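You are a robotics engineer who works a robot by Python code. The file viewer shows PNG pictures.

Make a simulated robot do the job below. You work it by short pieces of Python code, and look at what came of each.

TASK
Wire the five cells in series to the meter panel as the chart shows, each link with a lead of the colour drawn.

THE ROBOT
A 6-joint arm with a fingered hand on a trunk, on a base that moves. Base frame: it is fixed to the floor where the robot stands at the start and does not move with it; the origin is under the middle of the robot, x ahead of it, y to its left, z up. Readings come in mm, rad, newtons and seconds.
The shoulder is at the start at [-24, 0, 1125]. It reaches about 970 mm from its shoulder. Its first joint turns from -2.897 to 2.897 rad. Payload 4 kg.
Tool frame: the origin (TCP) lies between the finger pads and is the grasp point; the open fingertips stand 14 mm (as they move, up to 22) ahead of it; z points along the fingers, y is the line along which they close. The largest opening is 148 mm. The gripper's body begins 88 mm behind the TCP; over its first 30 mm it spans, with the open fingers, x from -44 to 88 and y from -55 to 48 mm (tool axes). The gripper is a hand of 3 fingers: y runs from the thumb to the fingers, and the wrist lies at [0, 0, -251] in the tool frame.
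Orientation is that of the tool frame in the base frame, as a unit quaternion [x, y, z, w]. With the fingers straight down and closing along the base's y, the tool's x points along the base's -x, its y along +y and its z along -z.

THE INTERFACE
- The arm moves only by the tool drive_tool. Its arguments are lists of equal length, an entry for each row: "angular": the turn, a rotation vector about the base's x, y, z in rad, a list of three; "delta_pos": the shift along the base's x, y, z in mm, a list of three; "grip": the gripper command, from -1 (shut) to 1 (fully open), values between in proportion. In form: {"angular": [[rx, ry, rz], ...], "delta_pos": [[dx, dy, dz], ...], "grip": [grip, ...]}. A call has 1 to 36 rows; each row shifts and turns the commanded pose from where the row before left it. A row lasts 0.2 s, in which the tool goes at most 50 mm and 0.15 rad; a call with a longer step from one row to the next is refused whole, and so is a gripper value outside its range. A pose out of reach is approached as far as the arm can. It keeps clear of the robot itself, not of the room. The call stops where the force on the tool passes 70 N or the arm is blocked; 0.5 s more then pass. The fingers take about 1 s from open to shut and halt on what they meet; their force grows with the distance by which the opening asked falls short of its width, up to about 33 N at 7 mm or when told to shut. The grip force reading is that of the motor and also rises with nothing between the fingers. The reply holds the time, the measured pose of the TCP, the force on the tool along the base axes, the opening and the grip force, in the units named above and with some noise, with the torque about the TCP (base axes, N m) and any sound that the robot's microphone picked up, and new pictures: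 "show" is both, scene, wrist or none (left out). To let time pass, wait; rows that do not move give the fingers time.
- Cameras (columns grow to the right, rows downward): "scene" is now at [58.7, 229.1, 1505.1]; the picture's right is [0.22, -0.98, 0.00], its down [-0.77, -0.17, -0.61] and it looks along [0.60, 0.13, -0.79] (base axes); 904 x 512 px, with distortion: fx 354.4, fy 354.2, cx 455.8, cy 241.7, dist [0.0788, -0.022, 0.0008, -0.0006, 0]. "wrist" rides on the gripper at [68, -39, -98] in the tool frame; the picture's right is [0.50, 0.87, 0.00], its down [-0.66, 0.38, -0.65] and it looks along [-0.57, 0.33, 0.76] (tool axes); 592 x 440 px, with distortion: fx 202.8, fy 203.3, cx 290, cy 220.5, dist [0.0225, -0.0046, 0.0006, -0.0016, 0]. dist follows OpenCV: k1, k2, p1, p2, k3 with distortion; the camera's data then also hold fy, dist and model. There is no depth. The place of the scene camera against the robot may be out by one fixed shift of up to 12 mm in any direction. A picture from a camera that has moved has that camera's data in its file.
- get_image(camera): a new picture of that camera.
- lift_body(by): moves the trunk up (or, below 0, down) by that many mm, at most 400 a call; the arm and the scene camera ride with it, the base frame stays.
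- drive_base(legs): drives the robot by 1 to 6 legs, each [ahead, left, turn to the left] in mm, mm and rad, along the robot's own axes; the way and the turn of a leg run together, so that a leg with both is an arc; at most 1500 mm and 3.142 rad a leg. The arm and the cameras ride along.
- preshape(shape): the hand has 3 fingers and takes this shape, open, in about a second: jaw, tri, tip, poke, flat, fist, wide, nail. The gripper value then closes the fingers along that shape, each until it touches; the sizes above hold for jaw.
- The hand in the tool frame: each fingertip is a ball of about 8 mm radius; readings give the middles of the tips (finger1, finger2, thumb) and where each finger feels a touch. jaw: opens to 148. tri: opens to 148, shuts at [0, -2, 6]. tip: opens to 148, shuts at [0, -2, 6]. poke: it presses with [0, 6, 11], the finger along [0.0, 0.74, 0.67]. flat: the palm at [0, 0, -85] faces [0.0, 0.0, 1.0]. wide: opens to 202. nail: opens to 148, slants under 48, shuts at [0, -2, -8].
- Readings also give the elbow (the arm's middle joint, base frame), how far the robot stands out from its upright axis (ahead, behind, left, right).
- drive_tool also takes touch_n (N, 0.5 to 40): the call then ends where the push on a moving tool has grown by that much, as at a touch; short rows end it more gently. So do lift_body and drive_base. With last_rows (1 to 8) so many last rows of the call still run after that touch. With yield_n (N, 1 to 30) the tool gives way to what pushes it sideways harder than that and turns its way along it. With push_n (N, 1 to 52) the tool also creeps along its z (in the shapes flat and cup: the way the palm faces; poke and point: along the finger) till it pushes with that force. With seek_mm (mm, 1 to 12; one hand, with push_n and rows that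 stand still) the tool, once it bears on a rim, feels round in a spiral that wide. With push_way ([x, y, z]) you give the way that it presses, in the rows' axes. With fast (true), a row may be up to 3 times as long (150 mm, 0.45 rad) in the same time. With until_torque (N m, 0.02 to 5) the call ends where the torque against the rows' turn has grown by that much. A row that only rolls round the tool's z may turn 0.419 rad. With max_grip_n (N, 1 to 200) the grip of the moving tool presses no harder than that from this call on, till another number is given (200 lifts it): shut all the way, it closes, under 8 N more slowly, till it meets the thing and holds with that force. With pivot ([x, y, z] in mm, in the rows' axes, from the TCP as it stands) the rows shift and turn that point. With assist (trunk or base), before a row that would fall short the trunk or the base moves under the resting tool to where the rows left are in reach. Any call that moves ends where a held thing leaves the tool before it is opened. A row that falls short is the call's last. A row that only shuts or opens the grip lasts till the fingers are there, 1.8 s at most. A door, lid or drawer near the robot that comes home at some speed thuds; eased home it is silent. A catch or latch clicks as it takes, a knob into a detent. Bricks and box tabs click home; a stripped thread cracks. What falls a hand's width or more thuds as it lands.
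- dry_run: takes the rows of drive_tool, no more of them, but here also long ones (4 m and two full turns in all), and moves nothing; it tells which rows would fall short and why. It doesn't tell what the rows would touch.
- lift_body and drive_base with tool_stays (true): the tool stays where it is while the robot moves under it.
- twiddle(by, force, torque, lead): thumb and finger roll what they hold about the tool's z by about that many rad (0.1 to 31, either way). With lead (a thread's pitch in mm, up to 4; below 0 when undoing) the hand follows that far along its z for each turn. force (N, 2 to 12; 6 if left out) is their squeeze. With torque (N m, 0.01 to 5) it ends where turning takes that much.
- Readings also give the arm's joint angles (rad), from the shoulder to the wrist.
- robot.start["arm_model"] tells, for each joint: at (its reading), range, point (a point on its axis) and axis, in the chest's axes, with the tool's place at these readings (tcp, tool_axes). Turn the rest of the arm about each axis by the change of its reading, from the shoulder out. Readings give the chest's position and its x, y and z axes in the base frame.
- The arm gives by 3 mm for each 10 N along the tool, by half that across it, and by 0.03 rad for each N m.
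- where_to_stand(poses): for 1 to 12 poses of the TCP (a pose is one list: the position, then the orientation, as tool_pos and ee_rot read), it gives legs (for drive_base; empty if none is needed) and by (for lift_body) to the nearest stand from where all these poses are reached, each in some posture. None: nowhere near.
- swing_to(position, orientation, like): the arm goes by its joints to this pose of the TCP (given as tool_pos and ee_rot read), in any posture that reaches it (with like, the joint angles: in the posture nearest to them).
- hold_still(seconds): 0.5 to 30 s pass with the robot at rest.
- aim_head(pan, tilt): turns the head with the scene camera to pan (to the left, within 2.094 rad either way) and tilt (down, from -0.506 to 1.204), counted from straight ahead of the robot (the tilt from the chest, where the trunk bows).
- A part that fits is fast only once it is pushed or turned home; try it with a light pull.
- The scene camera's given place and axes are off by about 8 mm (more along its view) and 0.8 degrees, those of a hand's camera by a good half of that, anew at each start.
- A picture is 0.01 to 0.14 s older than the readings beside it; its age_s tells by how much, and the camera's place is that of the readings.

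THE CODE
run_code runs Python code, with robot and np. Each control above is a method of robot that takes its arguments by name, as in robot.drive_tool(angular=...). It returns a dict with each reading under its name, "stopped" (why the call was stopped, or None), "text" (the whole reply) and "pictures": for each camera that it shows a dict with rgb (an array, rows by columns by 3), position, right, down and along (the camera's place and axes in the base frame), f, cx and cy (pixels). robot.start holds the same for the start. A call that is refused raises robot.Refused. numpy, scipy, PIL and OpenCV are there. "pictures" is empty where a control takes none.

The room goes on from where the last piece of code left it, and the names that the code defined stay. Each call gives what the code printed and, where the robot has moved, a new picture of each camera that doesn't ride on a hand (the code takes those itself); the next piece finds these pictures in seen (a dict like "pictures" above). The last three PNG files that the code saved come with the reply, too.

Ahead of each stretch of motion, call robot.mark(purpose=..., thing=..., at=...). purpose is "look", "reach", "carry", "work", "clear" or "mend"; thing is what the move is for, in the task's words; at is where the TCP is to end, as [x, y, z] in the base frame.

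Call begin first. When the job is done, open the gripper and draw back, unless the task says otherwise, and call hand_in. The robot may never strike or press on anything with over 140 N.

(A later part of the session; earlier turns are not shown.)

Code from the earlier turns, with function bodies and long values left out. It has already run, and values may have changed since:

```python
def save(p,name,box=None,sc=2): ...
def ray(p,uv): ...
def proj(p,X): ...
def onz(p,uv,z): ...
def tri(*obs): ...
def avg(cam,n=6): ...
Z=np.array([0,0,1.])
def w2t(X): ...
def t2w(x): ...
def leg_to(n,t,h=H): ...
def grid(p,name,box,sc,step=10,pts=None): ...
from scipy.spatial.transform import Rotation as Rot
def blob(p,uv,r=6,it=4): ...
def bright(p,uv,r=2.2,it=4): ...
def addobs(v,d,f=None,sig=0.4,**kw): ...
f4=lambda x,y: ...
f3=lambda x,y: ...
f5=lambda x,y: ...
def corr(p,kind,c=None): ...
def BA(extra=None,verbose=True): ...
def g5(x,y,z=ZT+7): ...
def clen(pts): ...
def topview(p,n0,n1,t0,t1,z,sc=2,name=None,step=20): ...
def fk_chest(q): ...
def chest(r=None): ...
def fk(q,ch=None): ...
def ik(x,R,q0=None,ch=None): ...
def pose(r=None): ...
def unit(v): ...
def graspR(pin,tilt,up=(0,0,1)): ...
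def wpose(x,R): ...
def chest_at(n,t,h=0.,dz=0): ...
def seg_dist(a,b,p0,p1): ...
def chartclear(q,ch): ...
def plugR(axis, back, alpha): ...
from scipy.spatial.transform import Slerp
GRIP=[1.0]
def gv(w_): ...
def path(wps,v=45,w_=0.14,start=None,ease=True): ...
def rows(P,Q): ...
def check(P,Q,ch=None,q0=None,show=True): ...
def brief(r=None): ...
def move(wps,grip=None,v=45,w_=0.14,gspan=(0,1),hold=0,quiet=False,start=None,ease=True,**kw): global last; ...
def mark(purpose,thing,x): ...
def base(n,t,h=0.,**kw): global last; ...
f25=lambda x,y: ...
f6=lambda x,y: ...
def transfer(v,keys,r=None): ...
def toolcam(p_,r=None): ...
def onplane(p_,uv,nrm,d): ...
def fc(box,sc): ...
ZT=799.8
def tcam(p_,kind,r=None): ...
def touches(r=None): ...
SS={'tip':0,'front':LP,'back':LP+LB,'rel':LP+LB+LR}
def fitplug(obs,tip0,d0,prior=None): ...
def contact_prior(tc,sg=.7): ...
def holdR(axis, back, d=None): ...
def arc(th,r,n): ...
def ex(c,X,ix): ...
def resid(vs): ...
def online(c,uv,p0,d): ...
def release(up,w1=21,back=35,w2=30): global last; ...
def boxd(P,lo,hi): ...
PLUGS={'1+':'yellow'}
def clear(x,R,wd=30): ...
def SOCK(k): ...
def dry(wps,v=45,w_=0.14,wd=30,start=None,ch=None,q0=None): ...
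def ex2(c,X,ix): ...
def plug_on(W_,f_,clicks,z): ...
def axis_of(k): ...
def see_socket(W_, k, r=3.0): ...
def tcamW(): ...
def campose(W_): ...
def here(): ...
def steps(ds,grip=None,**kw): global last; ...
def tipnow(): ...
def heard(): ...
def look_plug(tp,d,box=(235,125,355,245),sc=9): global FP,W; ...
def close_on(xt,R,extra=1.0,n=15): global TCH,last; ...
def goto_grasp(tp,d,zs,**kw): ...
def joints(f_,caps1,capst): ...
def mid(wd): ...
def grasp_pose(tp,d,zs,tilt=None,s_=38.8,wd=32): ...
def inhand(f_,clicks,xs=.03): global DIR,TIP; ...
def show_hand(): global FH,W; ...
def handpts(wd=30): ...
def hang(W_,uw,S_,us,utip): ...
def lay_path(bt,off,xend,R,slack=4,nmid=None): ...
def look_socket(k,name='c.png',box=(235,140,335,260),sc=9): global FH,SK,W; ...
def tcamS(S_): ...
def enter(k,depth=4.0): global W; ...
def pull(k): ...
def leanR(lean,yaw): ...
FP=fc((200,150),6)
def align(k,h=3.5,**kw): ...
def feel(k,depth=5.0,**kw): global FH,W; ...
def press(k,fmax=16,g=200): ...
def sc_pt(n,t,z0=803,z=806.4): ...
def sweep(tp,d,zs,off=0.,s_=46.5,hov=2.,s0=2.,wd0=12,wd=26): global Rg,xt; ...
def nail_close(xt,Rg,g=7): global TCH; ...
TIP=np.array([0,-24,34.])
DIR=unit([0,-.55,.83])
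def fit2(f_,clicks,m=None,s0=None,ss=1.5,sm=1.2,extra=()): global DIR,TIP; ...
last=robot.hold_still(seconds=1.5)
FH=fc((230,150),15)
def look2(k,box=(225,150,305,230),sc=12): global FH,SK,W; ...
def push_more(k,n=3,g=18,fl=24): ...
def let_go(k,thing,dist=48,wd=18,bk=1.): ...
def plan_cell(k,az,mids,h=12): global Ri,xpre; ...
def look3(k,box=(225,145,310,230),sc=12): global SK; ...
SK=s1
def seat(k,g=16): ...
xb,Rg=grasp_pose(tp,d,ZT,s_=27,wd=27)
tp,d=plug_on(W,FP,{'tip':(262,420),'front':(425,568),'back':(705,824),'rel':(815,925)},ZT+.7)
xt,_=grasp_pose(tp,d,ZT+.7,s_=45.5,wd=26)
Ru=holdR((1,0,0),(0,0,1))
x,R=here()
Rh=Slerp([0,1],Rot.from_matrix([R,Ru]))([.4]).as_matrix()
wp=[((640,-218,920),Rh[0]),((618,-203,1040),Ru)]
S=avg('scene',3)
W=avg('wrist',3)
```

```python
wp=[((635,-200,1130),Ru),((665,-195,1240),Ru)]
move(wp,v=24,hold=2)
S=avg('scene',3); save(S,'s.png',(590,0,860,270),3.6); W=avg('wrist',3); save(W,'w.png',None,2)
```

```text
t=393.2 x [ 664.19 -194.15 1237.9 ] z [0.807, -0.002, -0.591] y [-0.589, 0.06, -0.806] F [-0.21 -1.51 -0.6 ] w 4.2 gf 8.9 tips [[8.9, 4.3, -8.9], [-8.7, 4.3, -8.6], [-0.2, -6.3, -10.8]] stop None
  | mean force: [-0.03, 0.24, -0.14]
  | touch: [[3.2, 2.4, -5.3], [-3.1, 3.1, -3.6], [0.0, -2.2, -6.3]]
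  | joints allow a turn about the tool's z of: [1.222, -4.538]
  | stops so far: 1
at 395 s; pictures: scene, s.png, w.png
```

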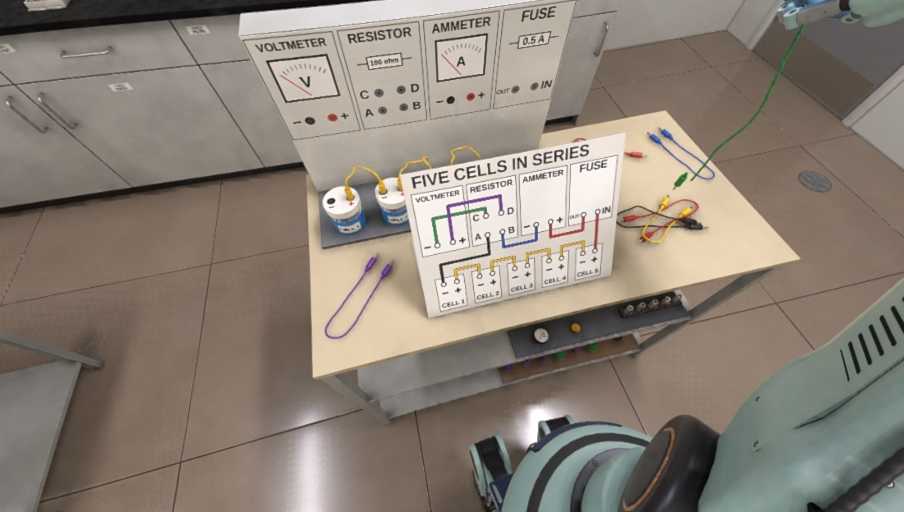

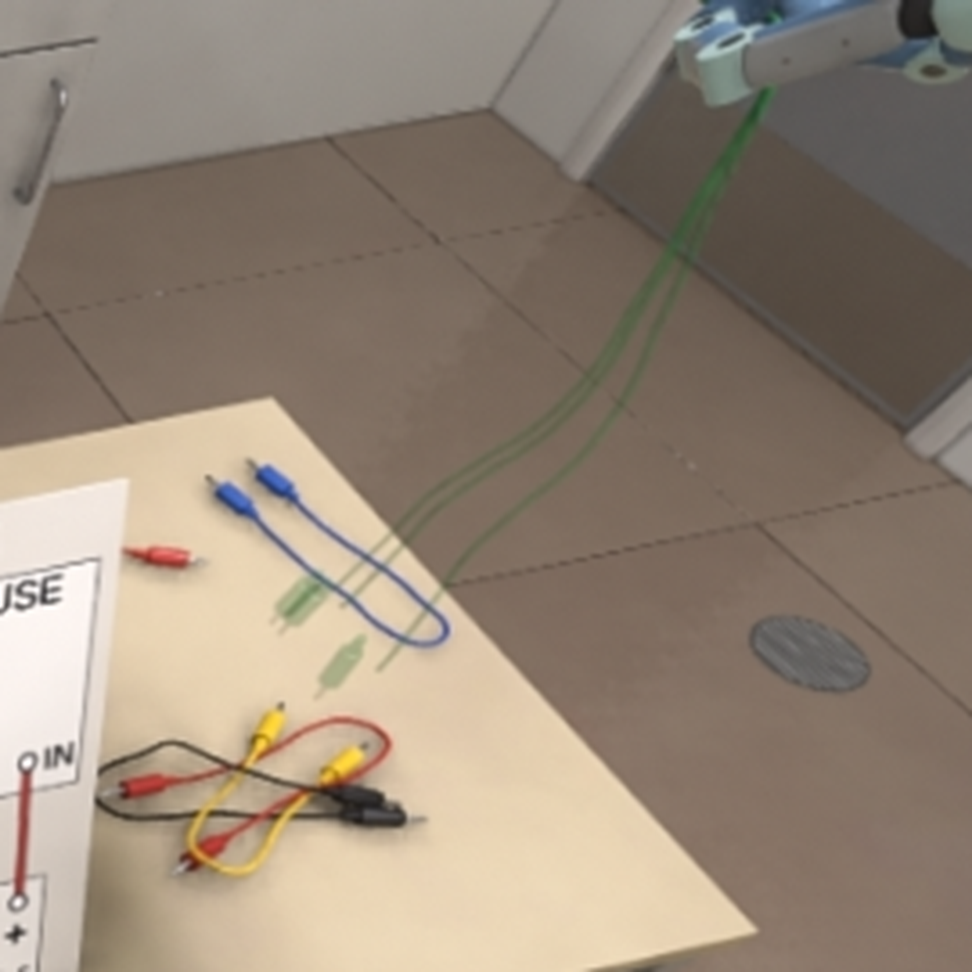

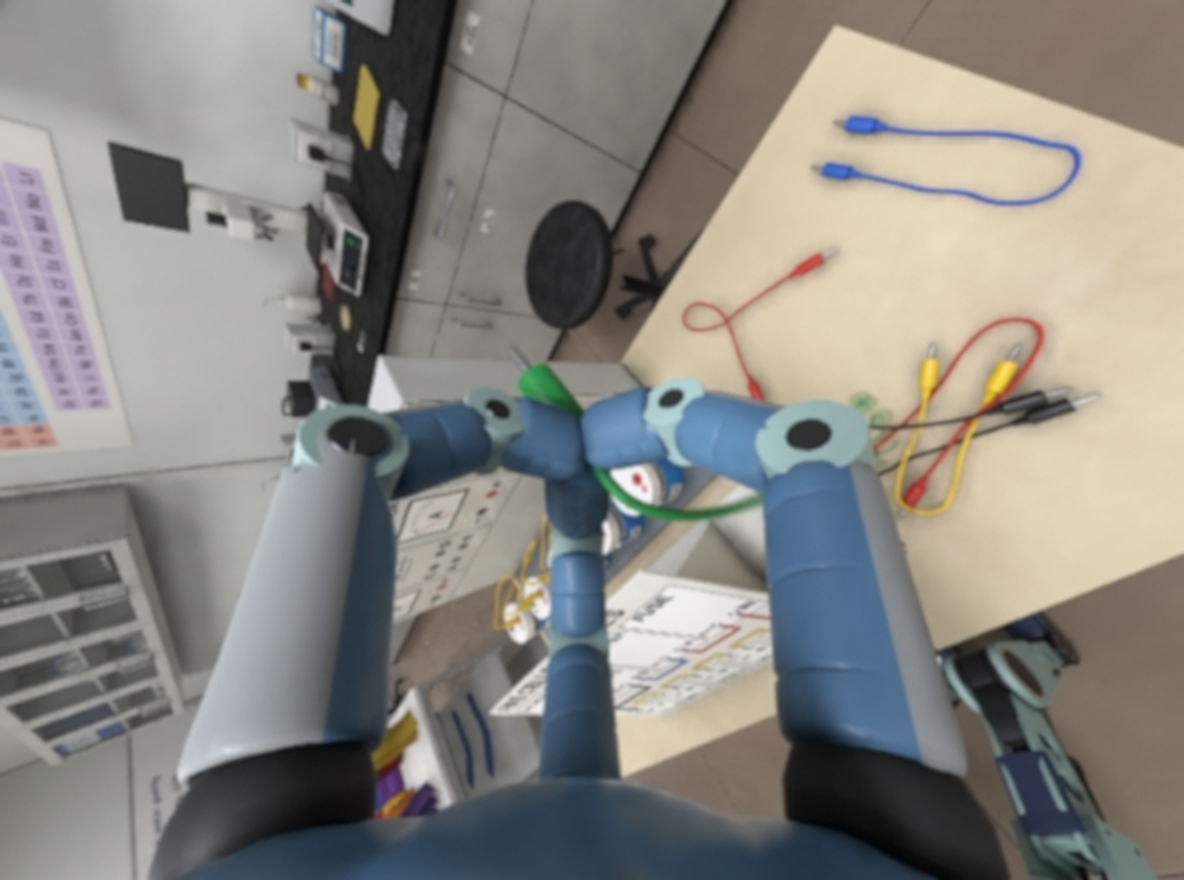

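```python
S=avg('scene',14); W=avg('wrist',10)
topview(corr(S,'s'),440,860,360,640,803,2.4,'t.png'); grid(S,'s.png',(650,150,720,210),13,10); FS=fc((650,150),13); grid(W,'c.png',(400,170,470,240),12,10); FH=fc((400,170),12)
print('trolley',w2t(onz(corr(S,'s'),(100,365),0)),w2t(onz(corr(S,'s'),(80,360),200)),w2t(onz(corr(S,'s'),(20,510),200)))
```

```text
trolley [ 958.42 1642.31    0.  ] [ 897.83 1541.84  200.  ] [ 485.85 1579.51  200.  ]
at 400 s; pictures: t.png, s.png, c.png
```

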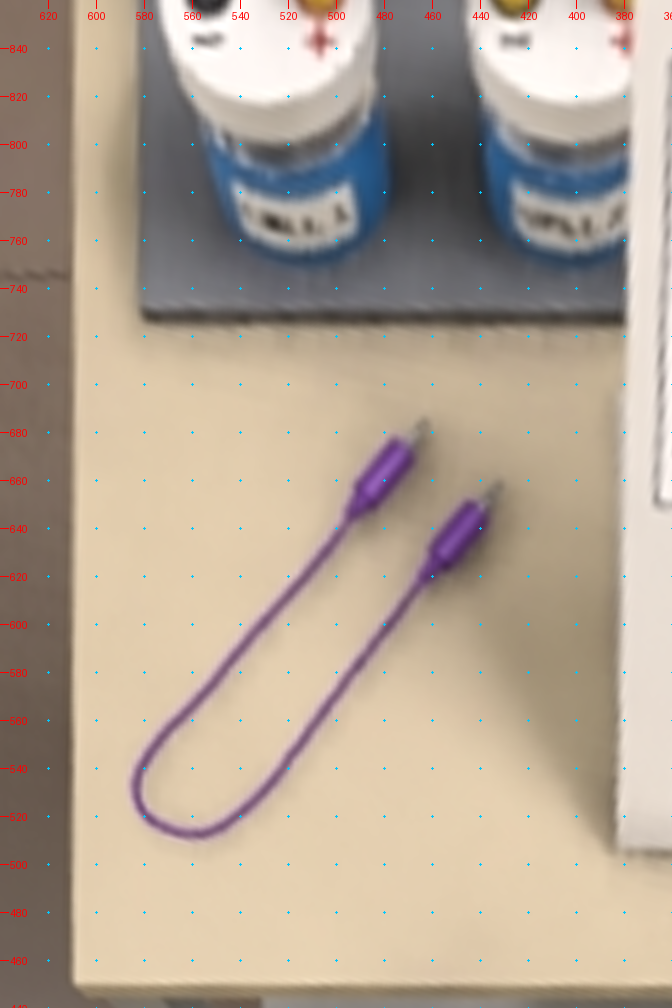

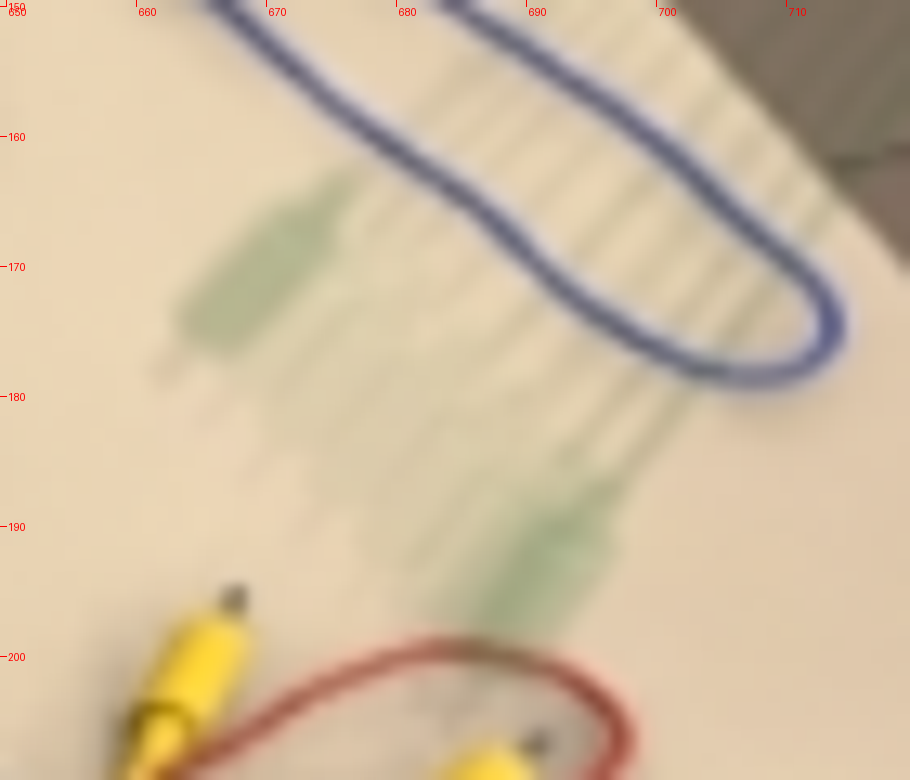

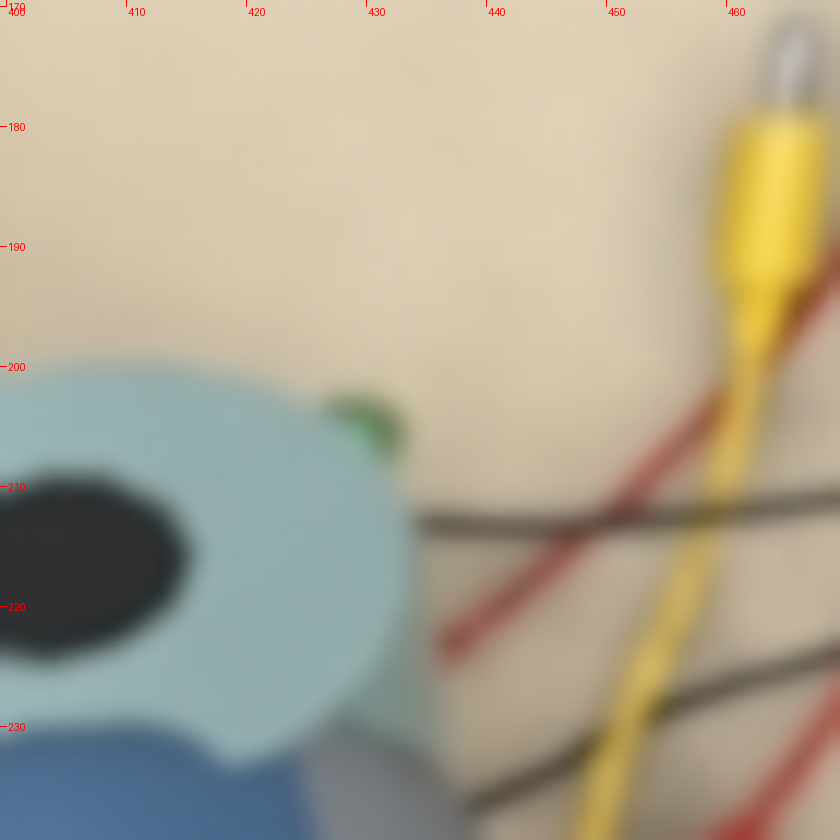

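```python
o,v=ray(corr(S,'s'),(673.5,191)); o=w2t(o); v=w2t(v); x,R=here()
for z_ in (820,840,860,880): print(o+v*(z_-o[2])/v[2]-x)
def smooth(wps,T,start=None,grip=None,hold=0,**kw):
    # the same path as move(), run with a soft start and stop so that a hanging lead does not swing
    global last
    P,Q=path(wps,3,.01,start,False); n=int(round(T/.2)); u=np.arange(n+1)/n; u=u-np.sin(2*np.pi*u)/(2*np.pi)*.85
    idx=u*(len(P)-1); P2=np.array([np.interp(idx,np.arange(len(P)),P[:,i]) for i in range(3)]).T; Q2=Slerp(np.arange(len(P)),Q)(np.clip(idx,0,len(P)-1))
    dp,an=rows(P2,Q2); assert max(np.linalg.norm(dp,axis=1))<50 and max(np.linalg.norm(an,axis=1))<.15,(max(np.linalg.norm(dp,axis=1)),max(np.linalg.norm(an,axis=1)))
    dp+=[[0,0,0]]*hold; an+=[[0,0,0]]*hold
    last=robot.drive_tool(angular=an,delta_pos=dp,grip=[GRIP[0]]*len(dp),**kw); brief()
def upR(roll): return holdR((1,0,0),(0,np.sin(np.radians(roll)),np.cos(np.radians(roll))))
Ri=upR(30); wpa=[((720,-165,1335),Ru),((790,-60,1372),upR(10))]
o=dry(wpa,wd=5); q=np.r_[o[-1,4:6],0,o[-1,6:]]
xpre=SOCK('V-')-[9,0,0]-Ri@TIP
wpb=[((780,430,1365),upR(22)),((715,535,1290),Ri),((672,545,1200),Ri),((750,605,1120),Ri),(xpre-[30,-20,-15],Ri),(xpre,Ri)]
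o=dry(wpb,wd=5,start=(np.array([790,220,1372.]),upR(10)),ch=chest_at(181,480),q0=q); print(clear(xpre+[26,0,0],Ri,5))
```

```text
[   6.71  -62.56 -419.45]
[  -6.07  -43.15 -399.45]
[ -18.85  -23.75 -379.45]
[ -31.64   -4.35 -359.45]
rows 7 ikerr 0.0 maxdq 0.15 chart fore/hand 421 298 q min [0.56, 0.18, 1.23, 0.57, 0.77, 1.66] max [0.98, 0.26, 1.58, 1.14, 0.99, 2.35] end [0.56, 0.18, 1.25, 0.57, 0.77, 2.35]
{'panel': (216, 6, 7), 'chart': (217, 7, 0), 'table': (425, 1, 0), 'lids': (401, 6, 0), 'plugs': (473, 7, 7)}
every row is in reach
rows 19 ikerr 89.5 maxdq 1.69 chart fore/hand 233 195 q min [-0.5, -0.24, 1.24, -0.26, -0.75, 1.54] max [0.56, 0.53, 2.21, 1.53, 0.77, 3.0] end [-0.26, 0.53, 1.84, 1.1, -0.61, 1.87]
{'panel': (36, 11, 19), 'chart': (146, 4, 19), 'table': (188, 7, 19), 'lids': (91, 7, 19), 'plugs': (85, 6, 19)}
{'panel': (10, 11), 'chart': (161, 4), 'table': (188, 7), 'lids': (94, 7), 'plugs': (96, 7)}
at 400 s; pictures: scene
```

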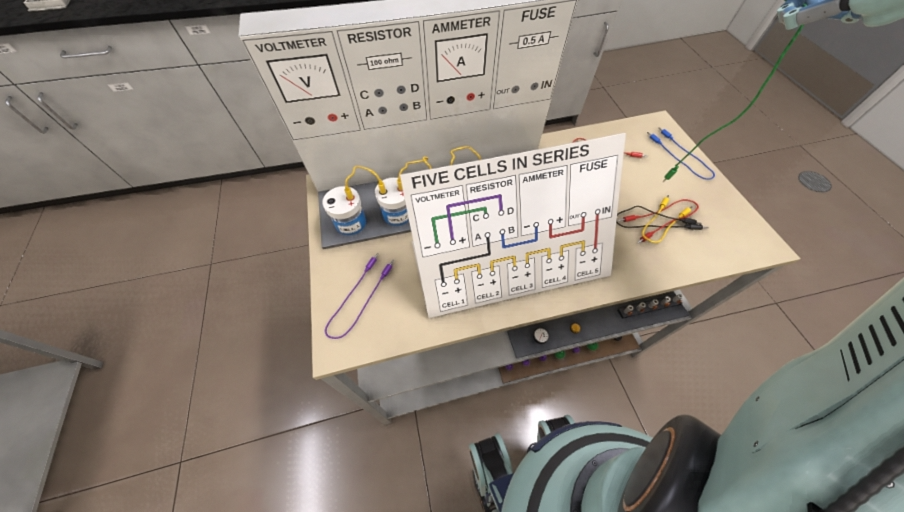

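```python
Ri=upR(-35); wpa=[((720,-165,1315),upR(-8)),((790,-70,1350),upR(-15))]
o=dry(wpa,wd=5); q=np.r_[o[-1,4:6],0,o[-1,6:]]
xpre=SOCK('V-')-[9,0,0]-Ri@TIP
wpb=[((780,440,1340),upR(-28)),((715,535,1270),Ri),((672,545,1175),Ri),((750,605,1110),Ri),(xpre-[30,-20,-15],Ri),(xpre,Ri)]
o=dry(wpb,wd=5,start=(np.array([790,250,1350.]),upR(-15)),ch=chest_at(181,520),q0=q); print(clear(xpre+[26,0,0],Ri,5))
```

```text
rows 7 ikerr 0.0 maxdq 0.17 chart fore/hand 421 298 q min [0.69, 0.25, 1.15, 0.9, 0.93, 1.66] max [0.98, 0.32, 1.58, 1.14, 1.08, 2.41] end [0.69, 0.3, 1.16, 0.9, 1.03, 2.41]
{'panel': (207, 5, 7), 'chart': (217, 7, 0), 'table': (425, 1, 0), 'lids': (401, 6, 0), 'plugs': (473, 6, 7)}
every row is in reach
rows 18 ikerr 0.0 maxdq 0.26 chart fore/hand 98 90 q min [0.01, -0.16, 1.14, 0.9, 0.47, 1.29] max [0.68, 0.52, 2.31, 2.31, 1.03, 2.59] end [0.16, 0.52, 1.88, 2.18, 0.62, 1.36]
{'panel': (36, 11, 18), 'chart': (50, 20, 18), 'table': (182, 2, 18), 'lids': (81, 2, 18), 'plugs': (44, 2, 18)}
{'panel': (10, 11), 'chart': (49, 20), 'table': (182, 2), 'lids': (81, 2), 'plugs': (54, 2)}
at 400 s; pictures: scene
```

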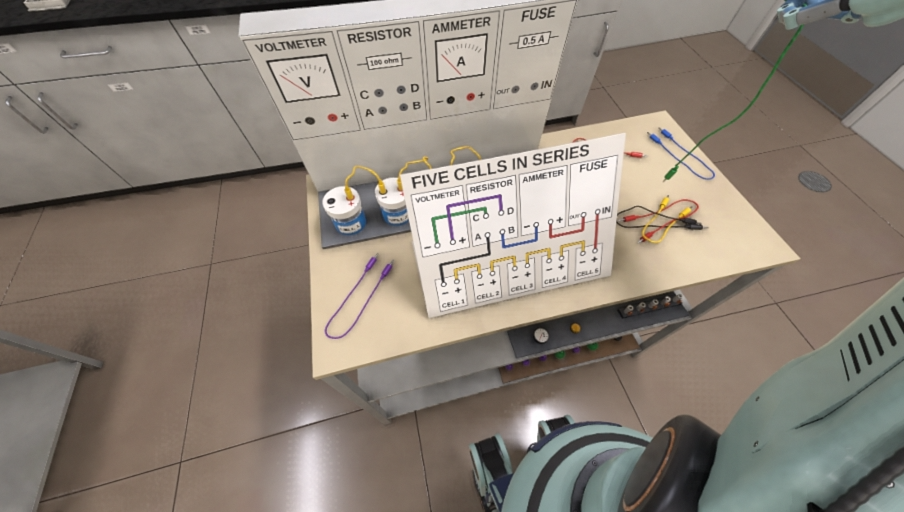

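```python
mark('carry','green lead, first plug to voltmeter minus',xpre)
smooth(wpa,2.4)
base(181,520)
wpb=[((780,440,1340),upR(-28)),((715,530,1270),Ri),((673,548,1180),Ri)]
o=dry(wpb,wd=5)
smooth(wpb,3.6,hold=2)
S=avg('scene',10); save(S,'s.png',(300,0,640,340),3); W=avg('wrist',3); save(W,'w.png',None,2)
```

```text
t=402.9 x [ 791.46  -69.33 1352.7 ] z [0.802, 0.152, -0.578] y [-0.596, 0.255, -0.761] F [-0.5  -0.63  0.6 ] w 3.9 gf 8.8 tips [[8.9, 4.3, -8.9], [-8.7, 4.3, -8.6], [-0.2, -6.3, -10.8]] stop None
  | touch: [[3.6, 3.1, -5.4], [-2.7, 2.7, -3.5], [0.0, -2.7, -5.4]]
  | joints allow a turn about the tool's z of: [0.524, -5.411]
  | stops so far: 1
t=406.4 x [ 785.06  245.18 1351.  ] z [0.802, 0.144, -0.58] y [-0.596, 0.259, -0.76] F [ 0.62 -0.14 -0.2 ] w 3.9 gf 9.5 tips [[8.9, 4.3, -8.9], [-8.7, 4.3, -8.6], [-0.2, -6.3, -10.8]] stop None
  | touch: [[3.8, 3.0, -5.3], [-3.8, 3.0, -4.0], [-0.3, -2.1, -6.1]]
  | stops so far: 1
base [181.68 521.4    0.  ] -0.004 [621.0, 278.0, 347.0, 394.0]
rows 11 ikerr 0.0 maxdq 0.25 chart fore/hand 318 217 q min [0.19, -0.16, 1.16, 0.9, 0.53, 1.79] max [0.69, 0.3, 2.3, 1.79, 1.02, 2.59] end [0.19, -0.14, 2.3, 1.79, 0.54, 1.79]
{'panel': (187, 1, 5), 'chart': (139, 15, 11), 'table': (348, 2, 11), 'lids': (267, 1, 11), 'plugs': (249, 1, 11)}
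every row is in reach
t=410.8 x [ 673.09  549.27 1180.5 ] z [0.801, 0.341, -0.491] y [-0.597, 0.506, -0.622] F [ 0.5   0.63 -0.3 ] w 3.9 gf 8.8 tips [[8.9, 4.3, -8.9], [-8.7, 4.3, -8.6], [-0.2, -6.3, -10.8]] stop None
  | mean force: [0.02, -0.13, -0.42]
  | touch: [[3.4, 3.2, -4.3], [-3.4, 4.0, -4.6], [-0.6, -0.9, -5.7]]
  | joints allow a turn about the tool's z of: [1.222, -4.712]
  | stops so far: 1
at 414 s; pictures: scene, s.png, w.png
```

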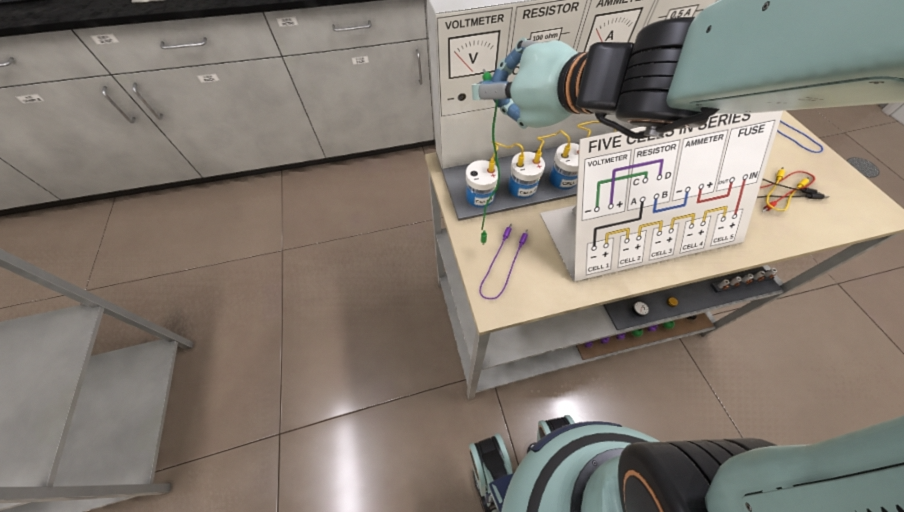

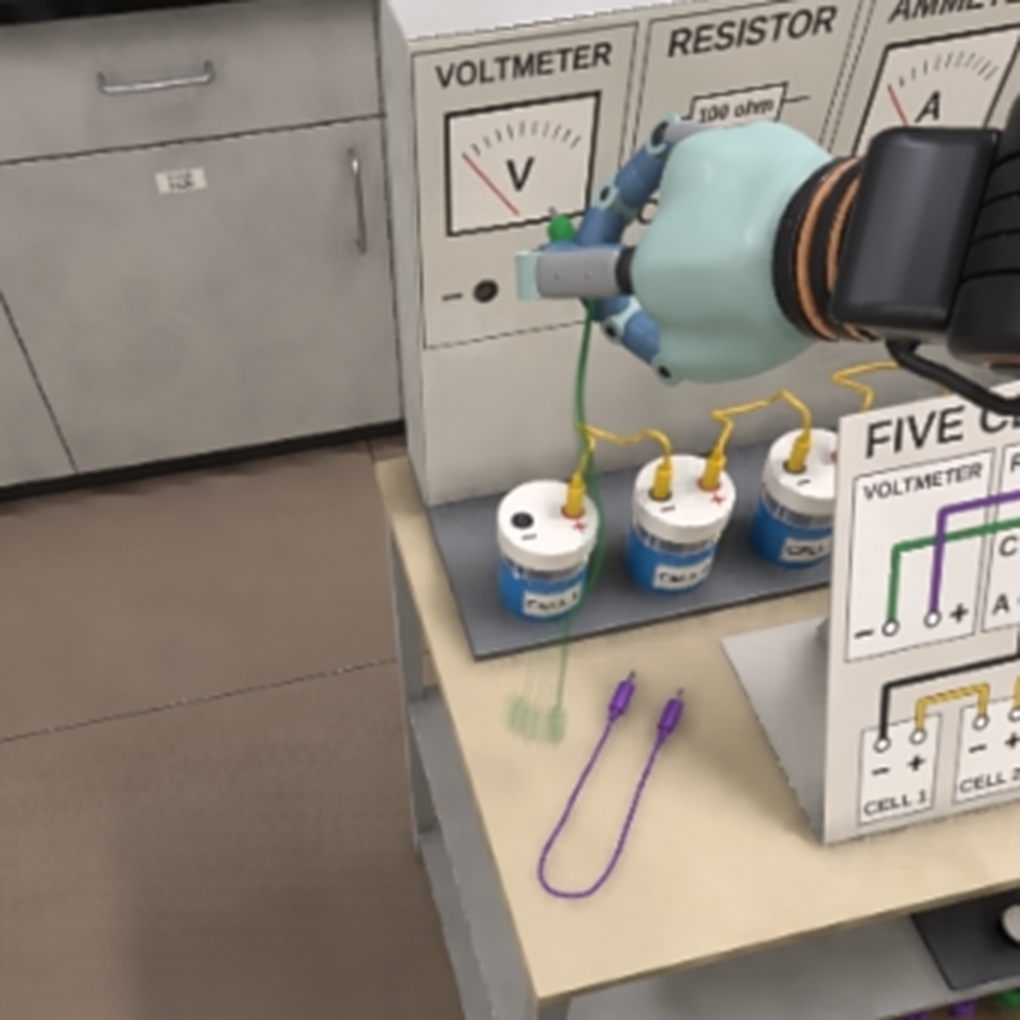

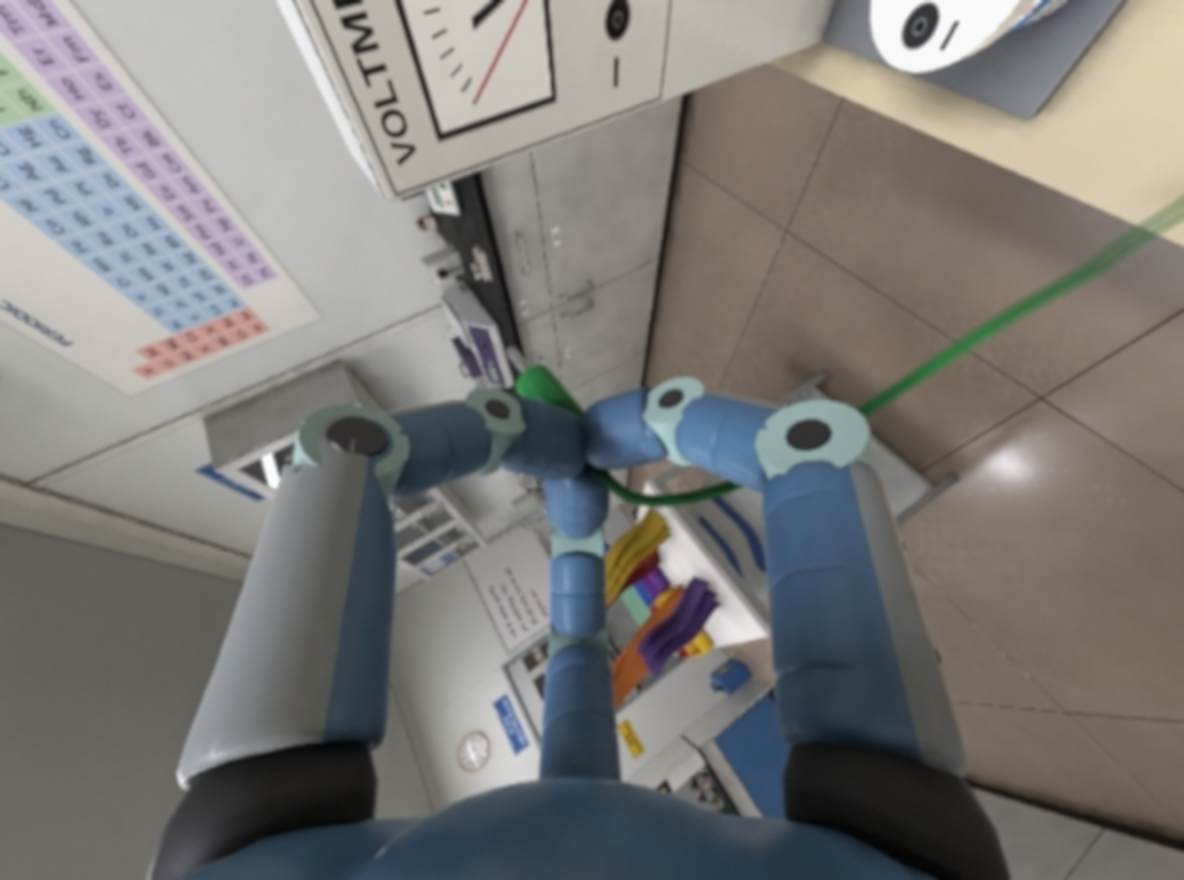

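```python
x,R=here(); cs=corr(S,'s')
for z_ in (800,810,823,835): print(w2t(onz(cs,(478.3,246),z_))-x, w2t(onz(cs,(478.3,246),z_)))
xpre=SOCK('V-')-[10,0,0]-Ri@TIP; print(xpre)
wp=[((672,546,1152),Ri),((700,572,1125),Ri),((755,598,1085),Ri),(xpre+[-28,18,14],Ri),(xpre,Ri)]
bt=np.array([638,545,800]); print([round(np.linalg.norm(np.array(a[0])-bt)) for a in wp])
o=dry(wp,v=20,wd=5)
```

```text
[ -28.69    5.53 -379.2 ] [645.44 553.91 800.  ]
[ -34.53    7.86 -369.2 ] [639.59 556.24 810.  ]
[ -42.14   10.87 -356.2 ] [631.99 559.25 823.  ]
[ -49.15   13.66 -344.2 ] [624.97 562.04 835.  ]
[ 838.05  529.42 1013.93]
[354, 332, 313, 286, 293]
rows 16 ikerr 0.0 maxdq 0.12 chart fore/hand 98 90 q min [0.02, -0.14, 1.88, 1.78, 0.53, 1.27] max [0.2, 0.52, 2.33, 2.35, 0.62, 1.81] end [0.16, 0.52, 1.88, 2.18, 0.62, 1.36]
{'panel': (37, 11, 16), 'chart': (50, 20, 16), 'table': (182, 2, 16), 'lids': (81, 2, 16), 'plugs': (44, 2, 16)}
every row is in reach
at 418 s; pictures: scene
```

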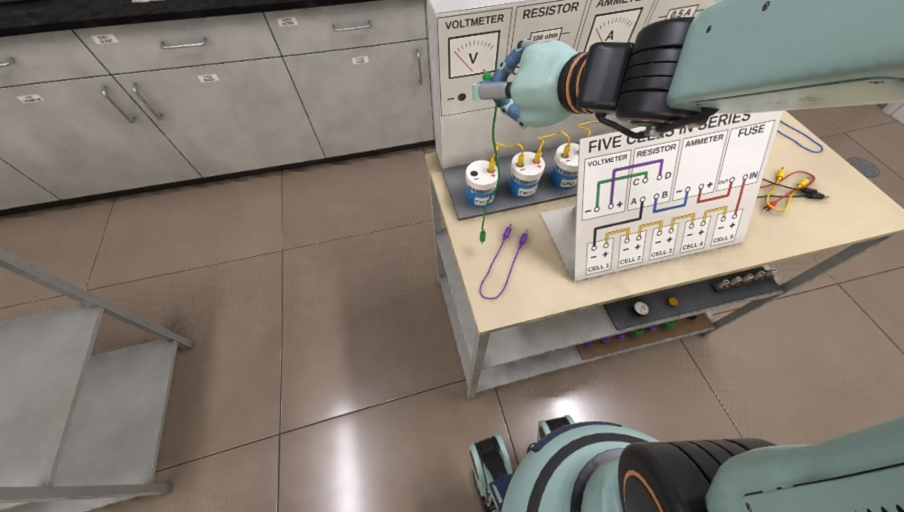

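```python
wp=[((673,535,1162),Ri),((690,552,1143),Ri),((735,595,1112),Ri),((790,590,1065),Ri),(xpre+[-20,14,10],Ri),(xpre,Ri)]
smooth(wp[:1],1.2)
move(wp[1:],v=20,hold=1)
S=avg('scene',4); save(S,'s.png',(400,60,600,310),4)
look3('V-')
```

```text
t=422.0 x [ 673.37  534.48 1161.6 ] z [0.8, 0.342, -0.493] y [-0.599, 0.506, -0.621] F [-0.59 -0.58 -0.1 ] w 3.9 gf 9.1 tips [[8.9, 4.3, -8.9], [-8.7, 4.3, -8.6], [-0.2, -6.3, -10.8]] stop None
  | touch: [[3.3, 2.9, -5.3], [-3.2, 3.4, -4.1], [-0.1, -1.4, -6.3]]
  | joints allow a turn about the tool's z of: [1.222, -4.712]
  | stops so far: 1
t=425.5 x [ 839.34  529.01 1014.1 ] z [0.806, 0.34, -0.485] y [-0.591, 0.506, -0.628] F [ 0.02  0.22 -1.2 ] w 3.9 gf 8.8 tips [[8.9, 4.3, -8.9], [-8.7, 4.3, -8.6], [-0.2, -6.3, -10.8]] stop None
  | touch: [[3.3, 2.9, -5.2], [-2.7, 3.1, -3.9], [0.1, -1.8, -5.5]]
  | joints allow a turn about the tool's z of: [1.571, -4.363]
  | stops so far: 1
socket [ 890.1   530.68 1014.26] off [ 0.   0.7 -0.4] [[3.3, 2.9, -5.2], [-2.7, 3.1, -3.9], [0.1, -1.8, -5.5]]
pred [[383.0, 356.0], [512.0, 531.0], [764.0, 873.0], [871.0, 1020.0]] sock [[326.0, 275.0]] tip-SK [-9.75 -2.14  0.68]
at 427 s; pictures: scene, s.png, c.png
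```

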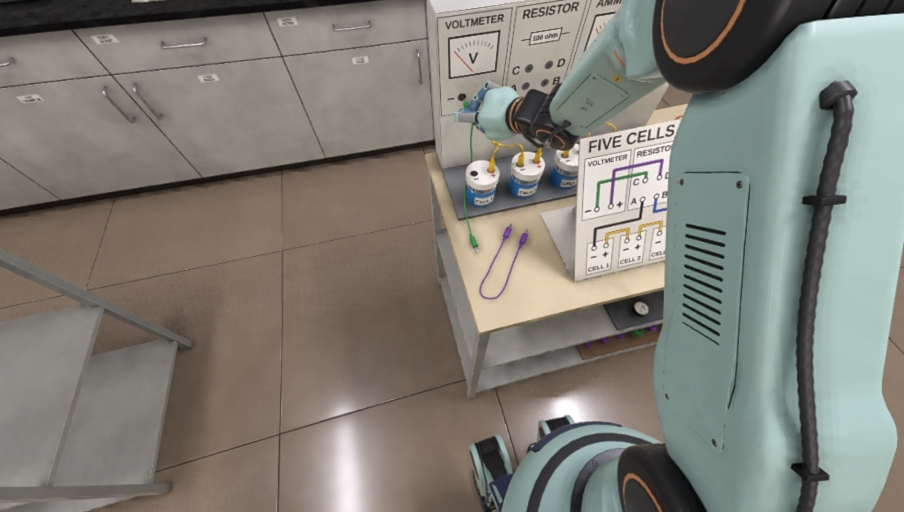

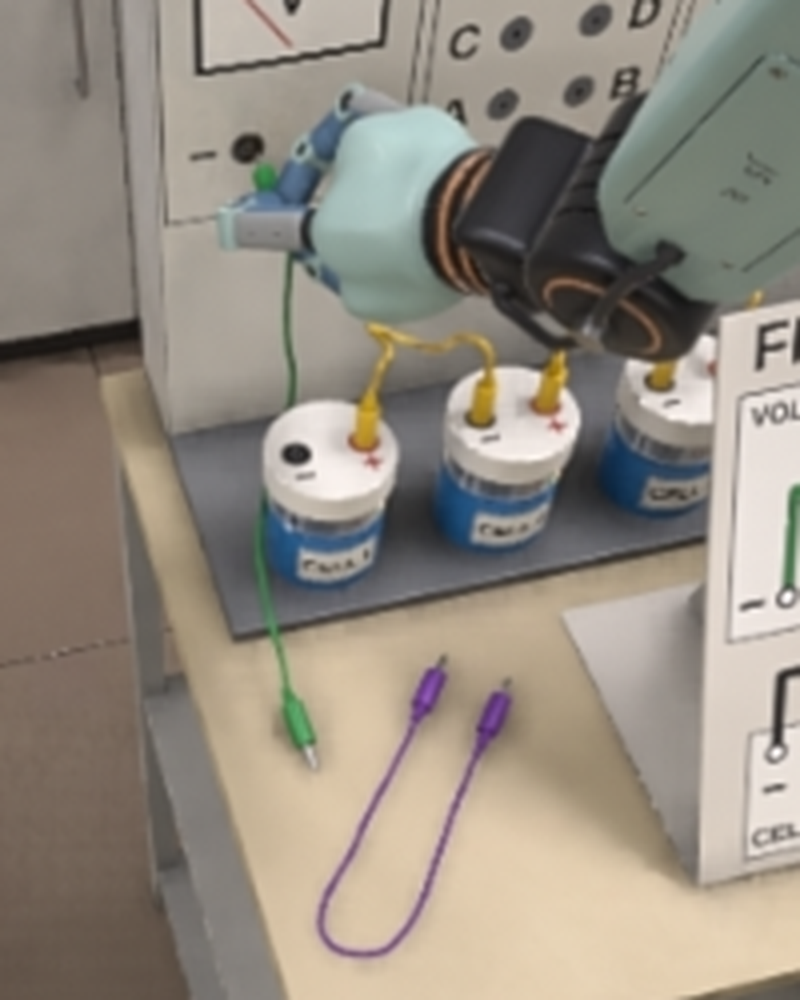

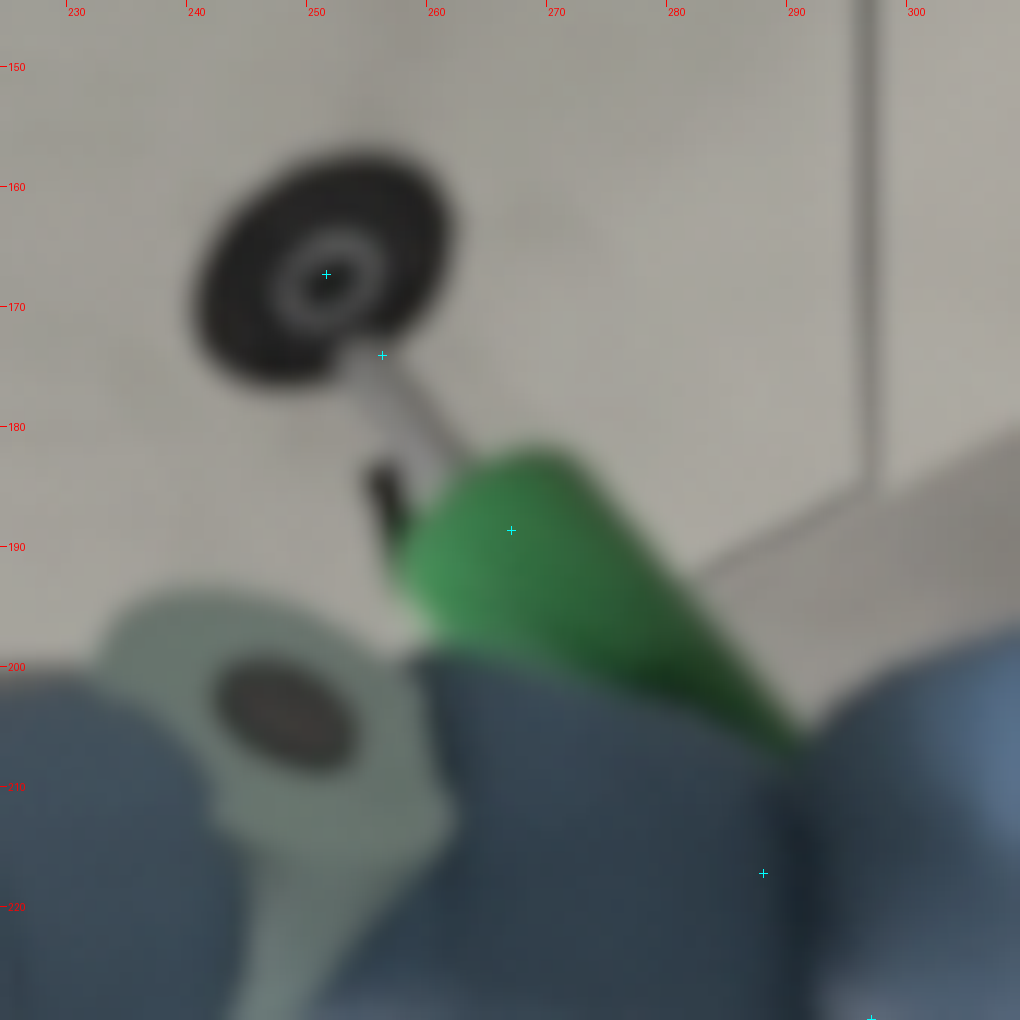

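```python
fit2(FH,{'tip':(350,345),'front':(492,530)},s0=47.6,ss=.8); x,R=here(); print(x+R@TIP-SK,R@DIR)
S=avg('scene',10); cs=corr(S,'s'); P=proj(cs,t2w(np.array([SK]+[x+R@(TIP-DIR*s_) for s_ in SS.values()]))); grid(S,'s.png',(450,85,485,120),26,5,P); print(np.round((P+.5-(450,85))*26))
```

```text
tip [ -1.76 -27.31  31.83] dir [-0.032, -0.64, 0.767] alpha 39.9 res [ 0.   0.2 -0.  -0.6 -0.  -0.3  0.   0.  -0.3] sd [0.7  0.36 1.06]
s 47.4
[-9.94 -4.18  2.48] [ 1.   -0.04  0.05]
[[306. 323.]
 [388. 362.]
 [432. 490.]
 [510. 713.]
 [540. 800.]]
at 427 s; pictures: s.png
```

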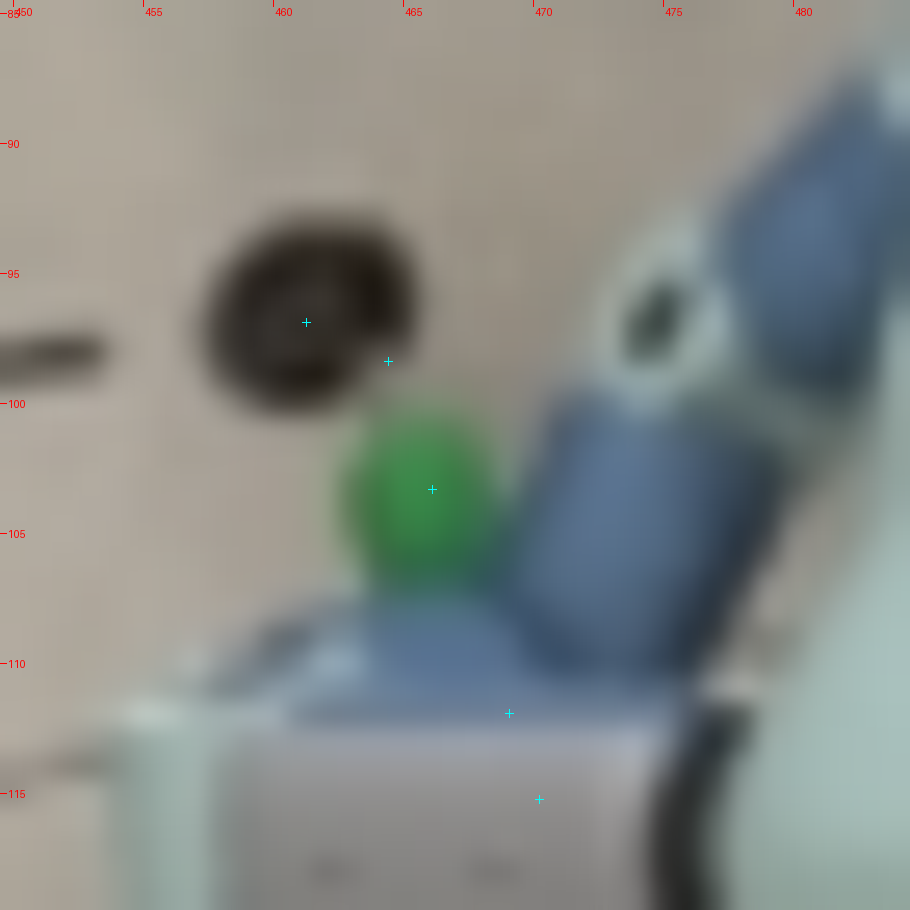

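```python
FS=fc((450,85),26); TS=tcamS(S)
fit2(FH,{'tip':(350,345),'front':(492,530)},s0=47.6,ss=1.0,extra=[(TS,'front',FS(412,493),.4)]); x,R=here(); print(x+R@TIP-SK)
mark('work','green plug into voltmeter minus',SK+[15,0,0]-R@TIP)
def feel(k,depth=4.5,**kw):
    global W,FH
    ax=axis_of(k); e=SK-tipnow(); h=-(e@ax); lat=e+h*ax; print('lat',lat,'h %.1f'%h)
    if h>4.5:
        steps([lat*.7-ax*(h-3)*.4,lat*.3-ax*(h-3)*.6]); lat=0*lat; h=3.
    n=int(np.ceil((h+depth)/1.3)); steps([(lat if i==0 and np.linalg.norm(lat)>.5 else 0)-ax*(h+depth)/n for i in range(n)],touch_n=3.5,**kw)
    e=tipnow()-SK; print('tip-socket',e,'F',w2t(last['force']),last['stopped'] and 'touch',touches())
    W=avg('wrist',3); FH=fc((225,150),11); grid(W,'c.png',(225,150,315,240),11,10)
feel('V-')
```

```text
tip [ -2.36 -27.09  32.81] dir [-0.038, -0.635, 0.771] alpha 39.5 res [ 0.3  0.5 -0.1 -0.6  0.8 -0.4  0.  -0.6  0.3  0.3  0.4] sd [0.55 0.33 0.82]
s 48.0
[-9.26 -3.26  2.23]
lat [ 0.    3.26 -2.23] h 9.3
tip-socket [3.95 0.56 0.53] F [-1.99 -0.78 -1.  ] None [[3.1, 3.3, -4.8], [-3.5, 2.7, -5.1], [0.3, -1.5, -7.0]]
at 429 s; pictures: scene, c.png
```

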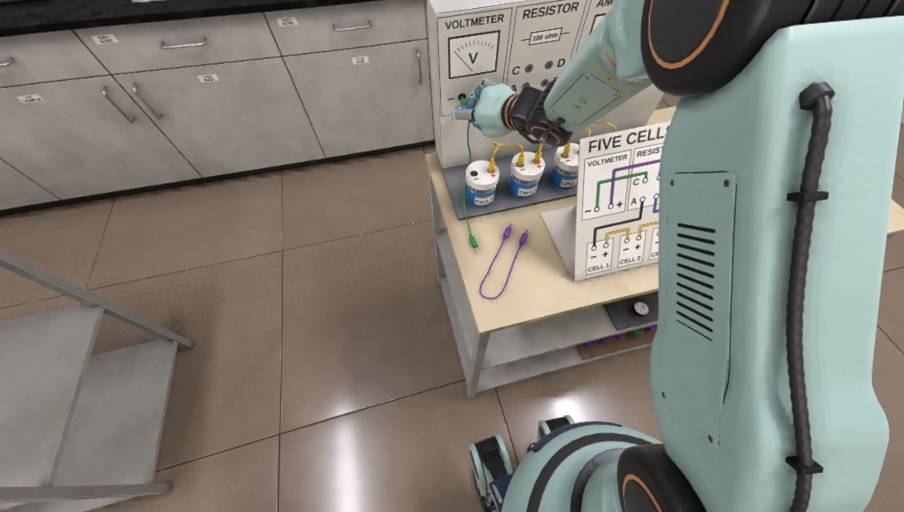

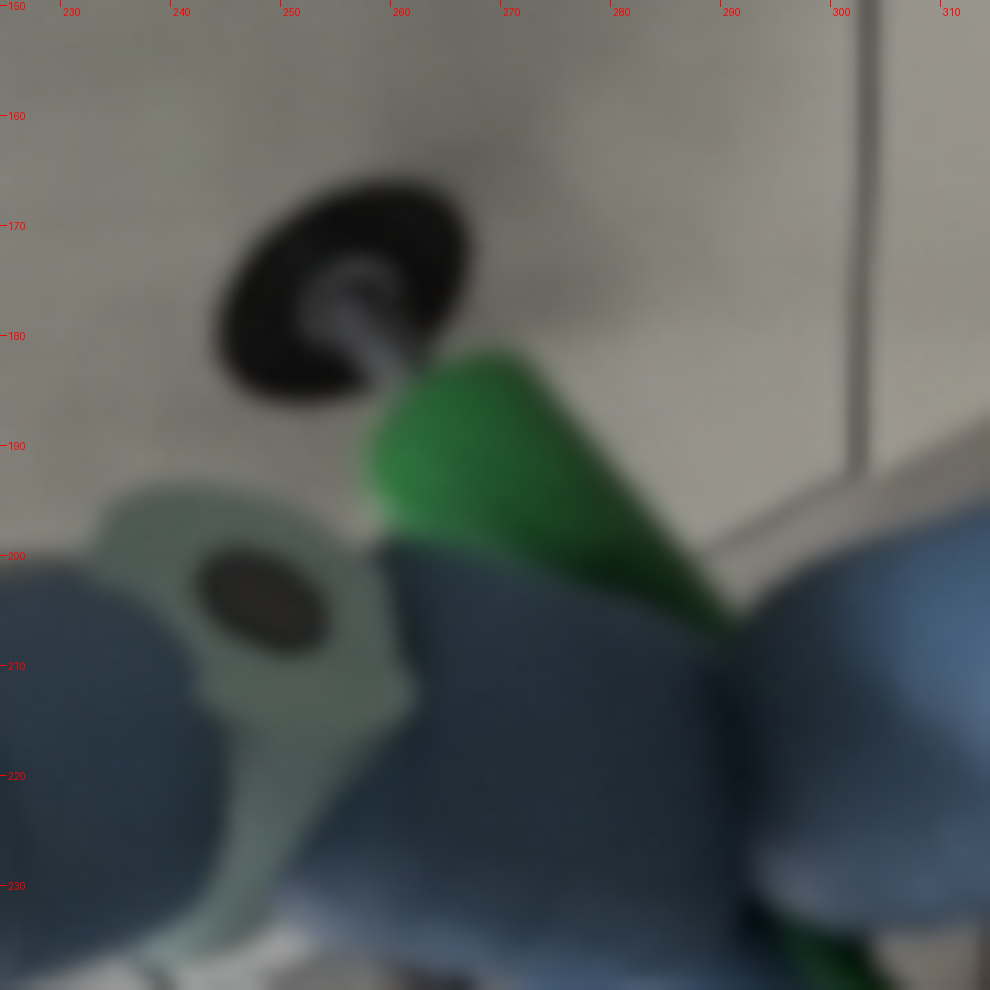

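```python
def seat(k,g=16):
    ax=axis_of(k); dep=-((tipnow()-SK)@ax); todo=15.5-dep+2; n=int(np.ceil(todo/2.2))
    steps([-ax*todo/n]*n+[0*ax]*2,touch_n=20,max_grip_n=g); ok=bool(heard())
    print('depth %.1f'%-((tipnow()-SK)@ax),'F',w2t(last['force']),last['stopped'] and 'touch',heard(),touches())
    if not ok and any(touches()[:2]): ok=push_more(k,5,g+2)
    return ok
def finish(k,col):
    ok=seat(k); print('snap',ok)
    if ok: print(pull(k)); PLUGS[k]=col
    W_=avg('wrist',3); save(W_,'w.png',(200,120,350,260),6); return ok
finish('V-','green')
S=avg('scene',6); topview(corr(S,'s'),560,760,470,620,806.4,5,'t.png')
```

```text
depth 11.5 F [-14.13   0.02   1.7 ] None [] [[2.3, 3.0, -3.6], [-2.5, 3.7, -3.5], [0.9, -0.2, -5.2]]
depth 12.1 F [-18.58  -2.31   1.8 ] [] [[2.7, 4.2, -4.4], [-2.6, 4.1, -2.7], [1.0, 0.3, -4.4]]
depth 17.4 F [-12.94   0.83   1.8 ] ['heard: snap'] [[3.0, 3.3, -3.7], [-2.7, 4.1, -3.3], [1.5, 0.7, -5.2]]
snap True
pull 2.8 N, moved 3.6 []
True
at 436 s; pictures: scene, w.png, t.png
```

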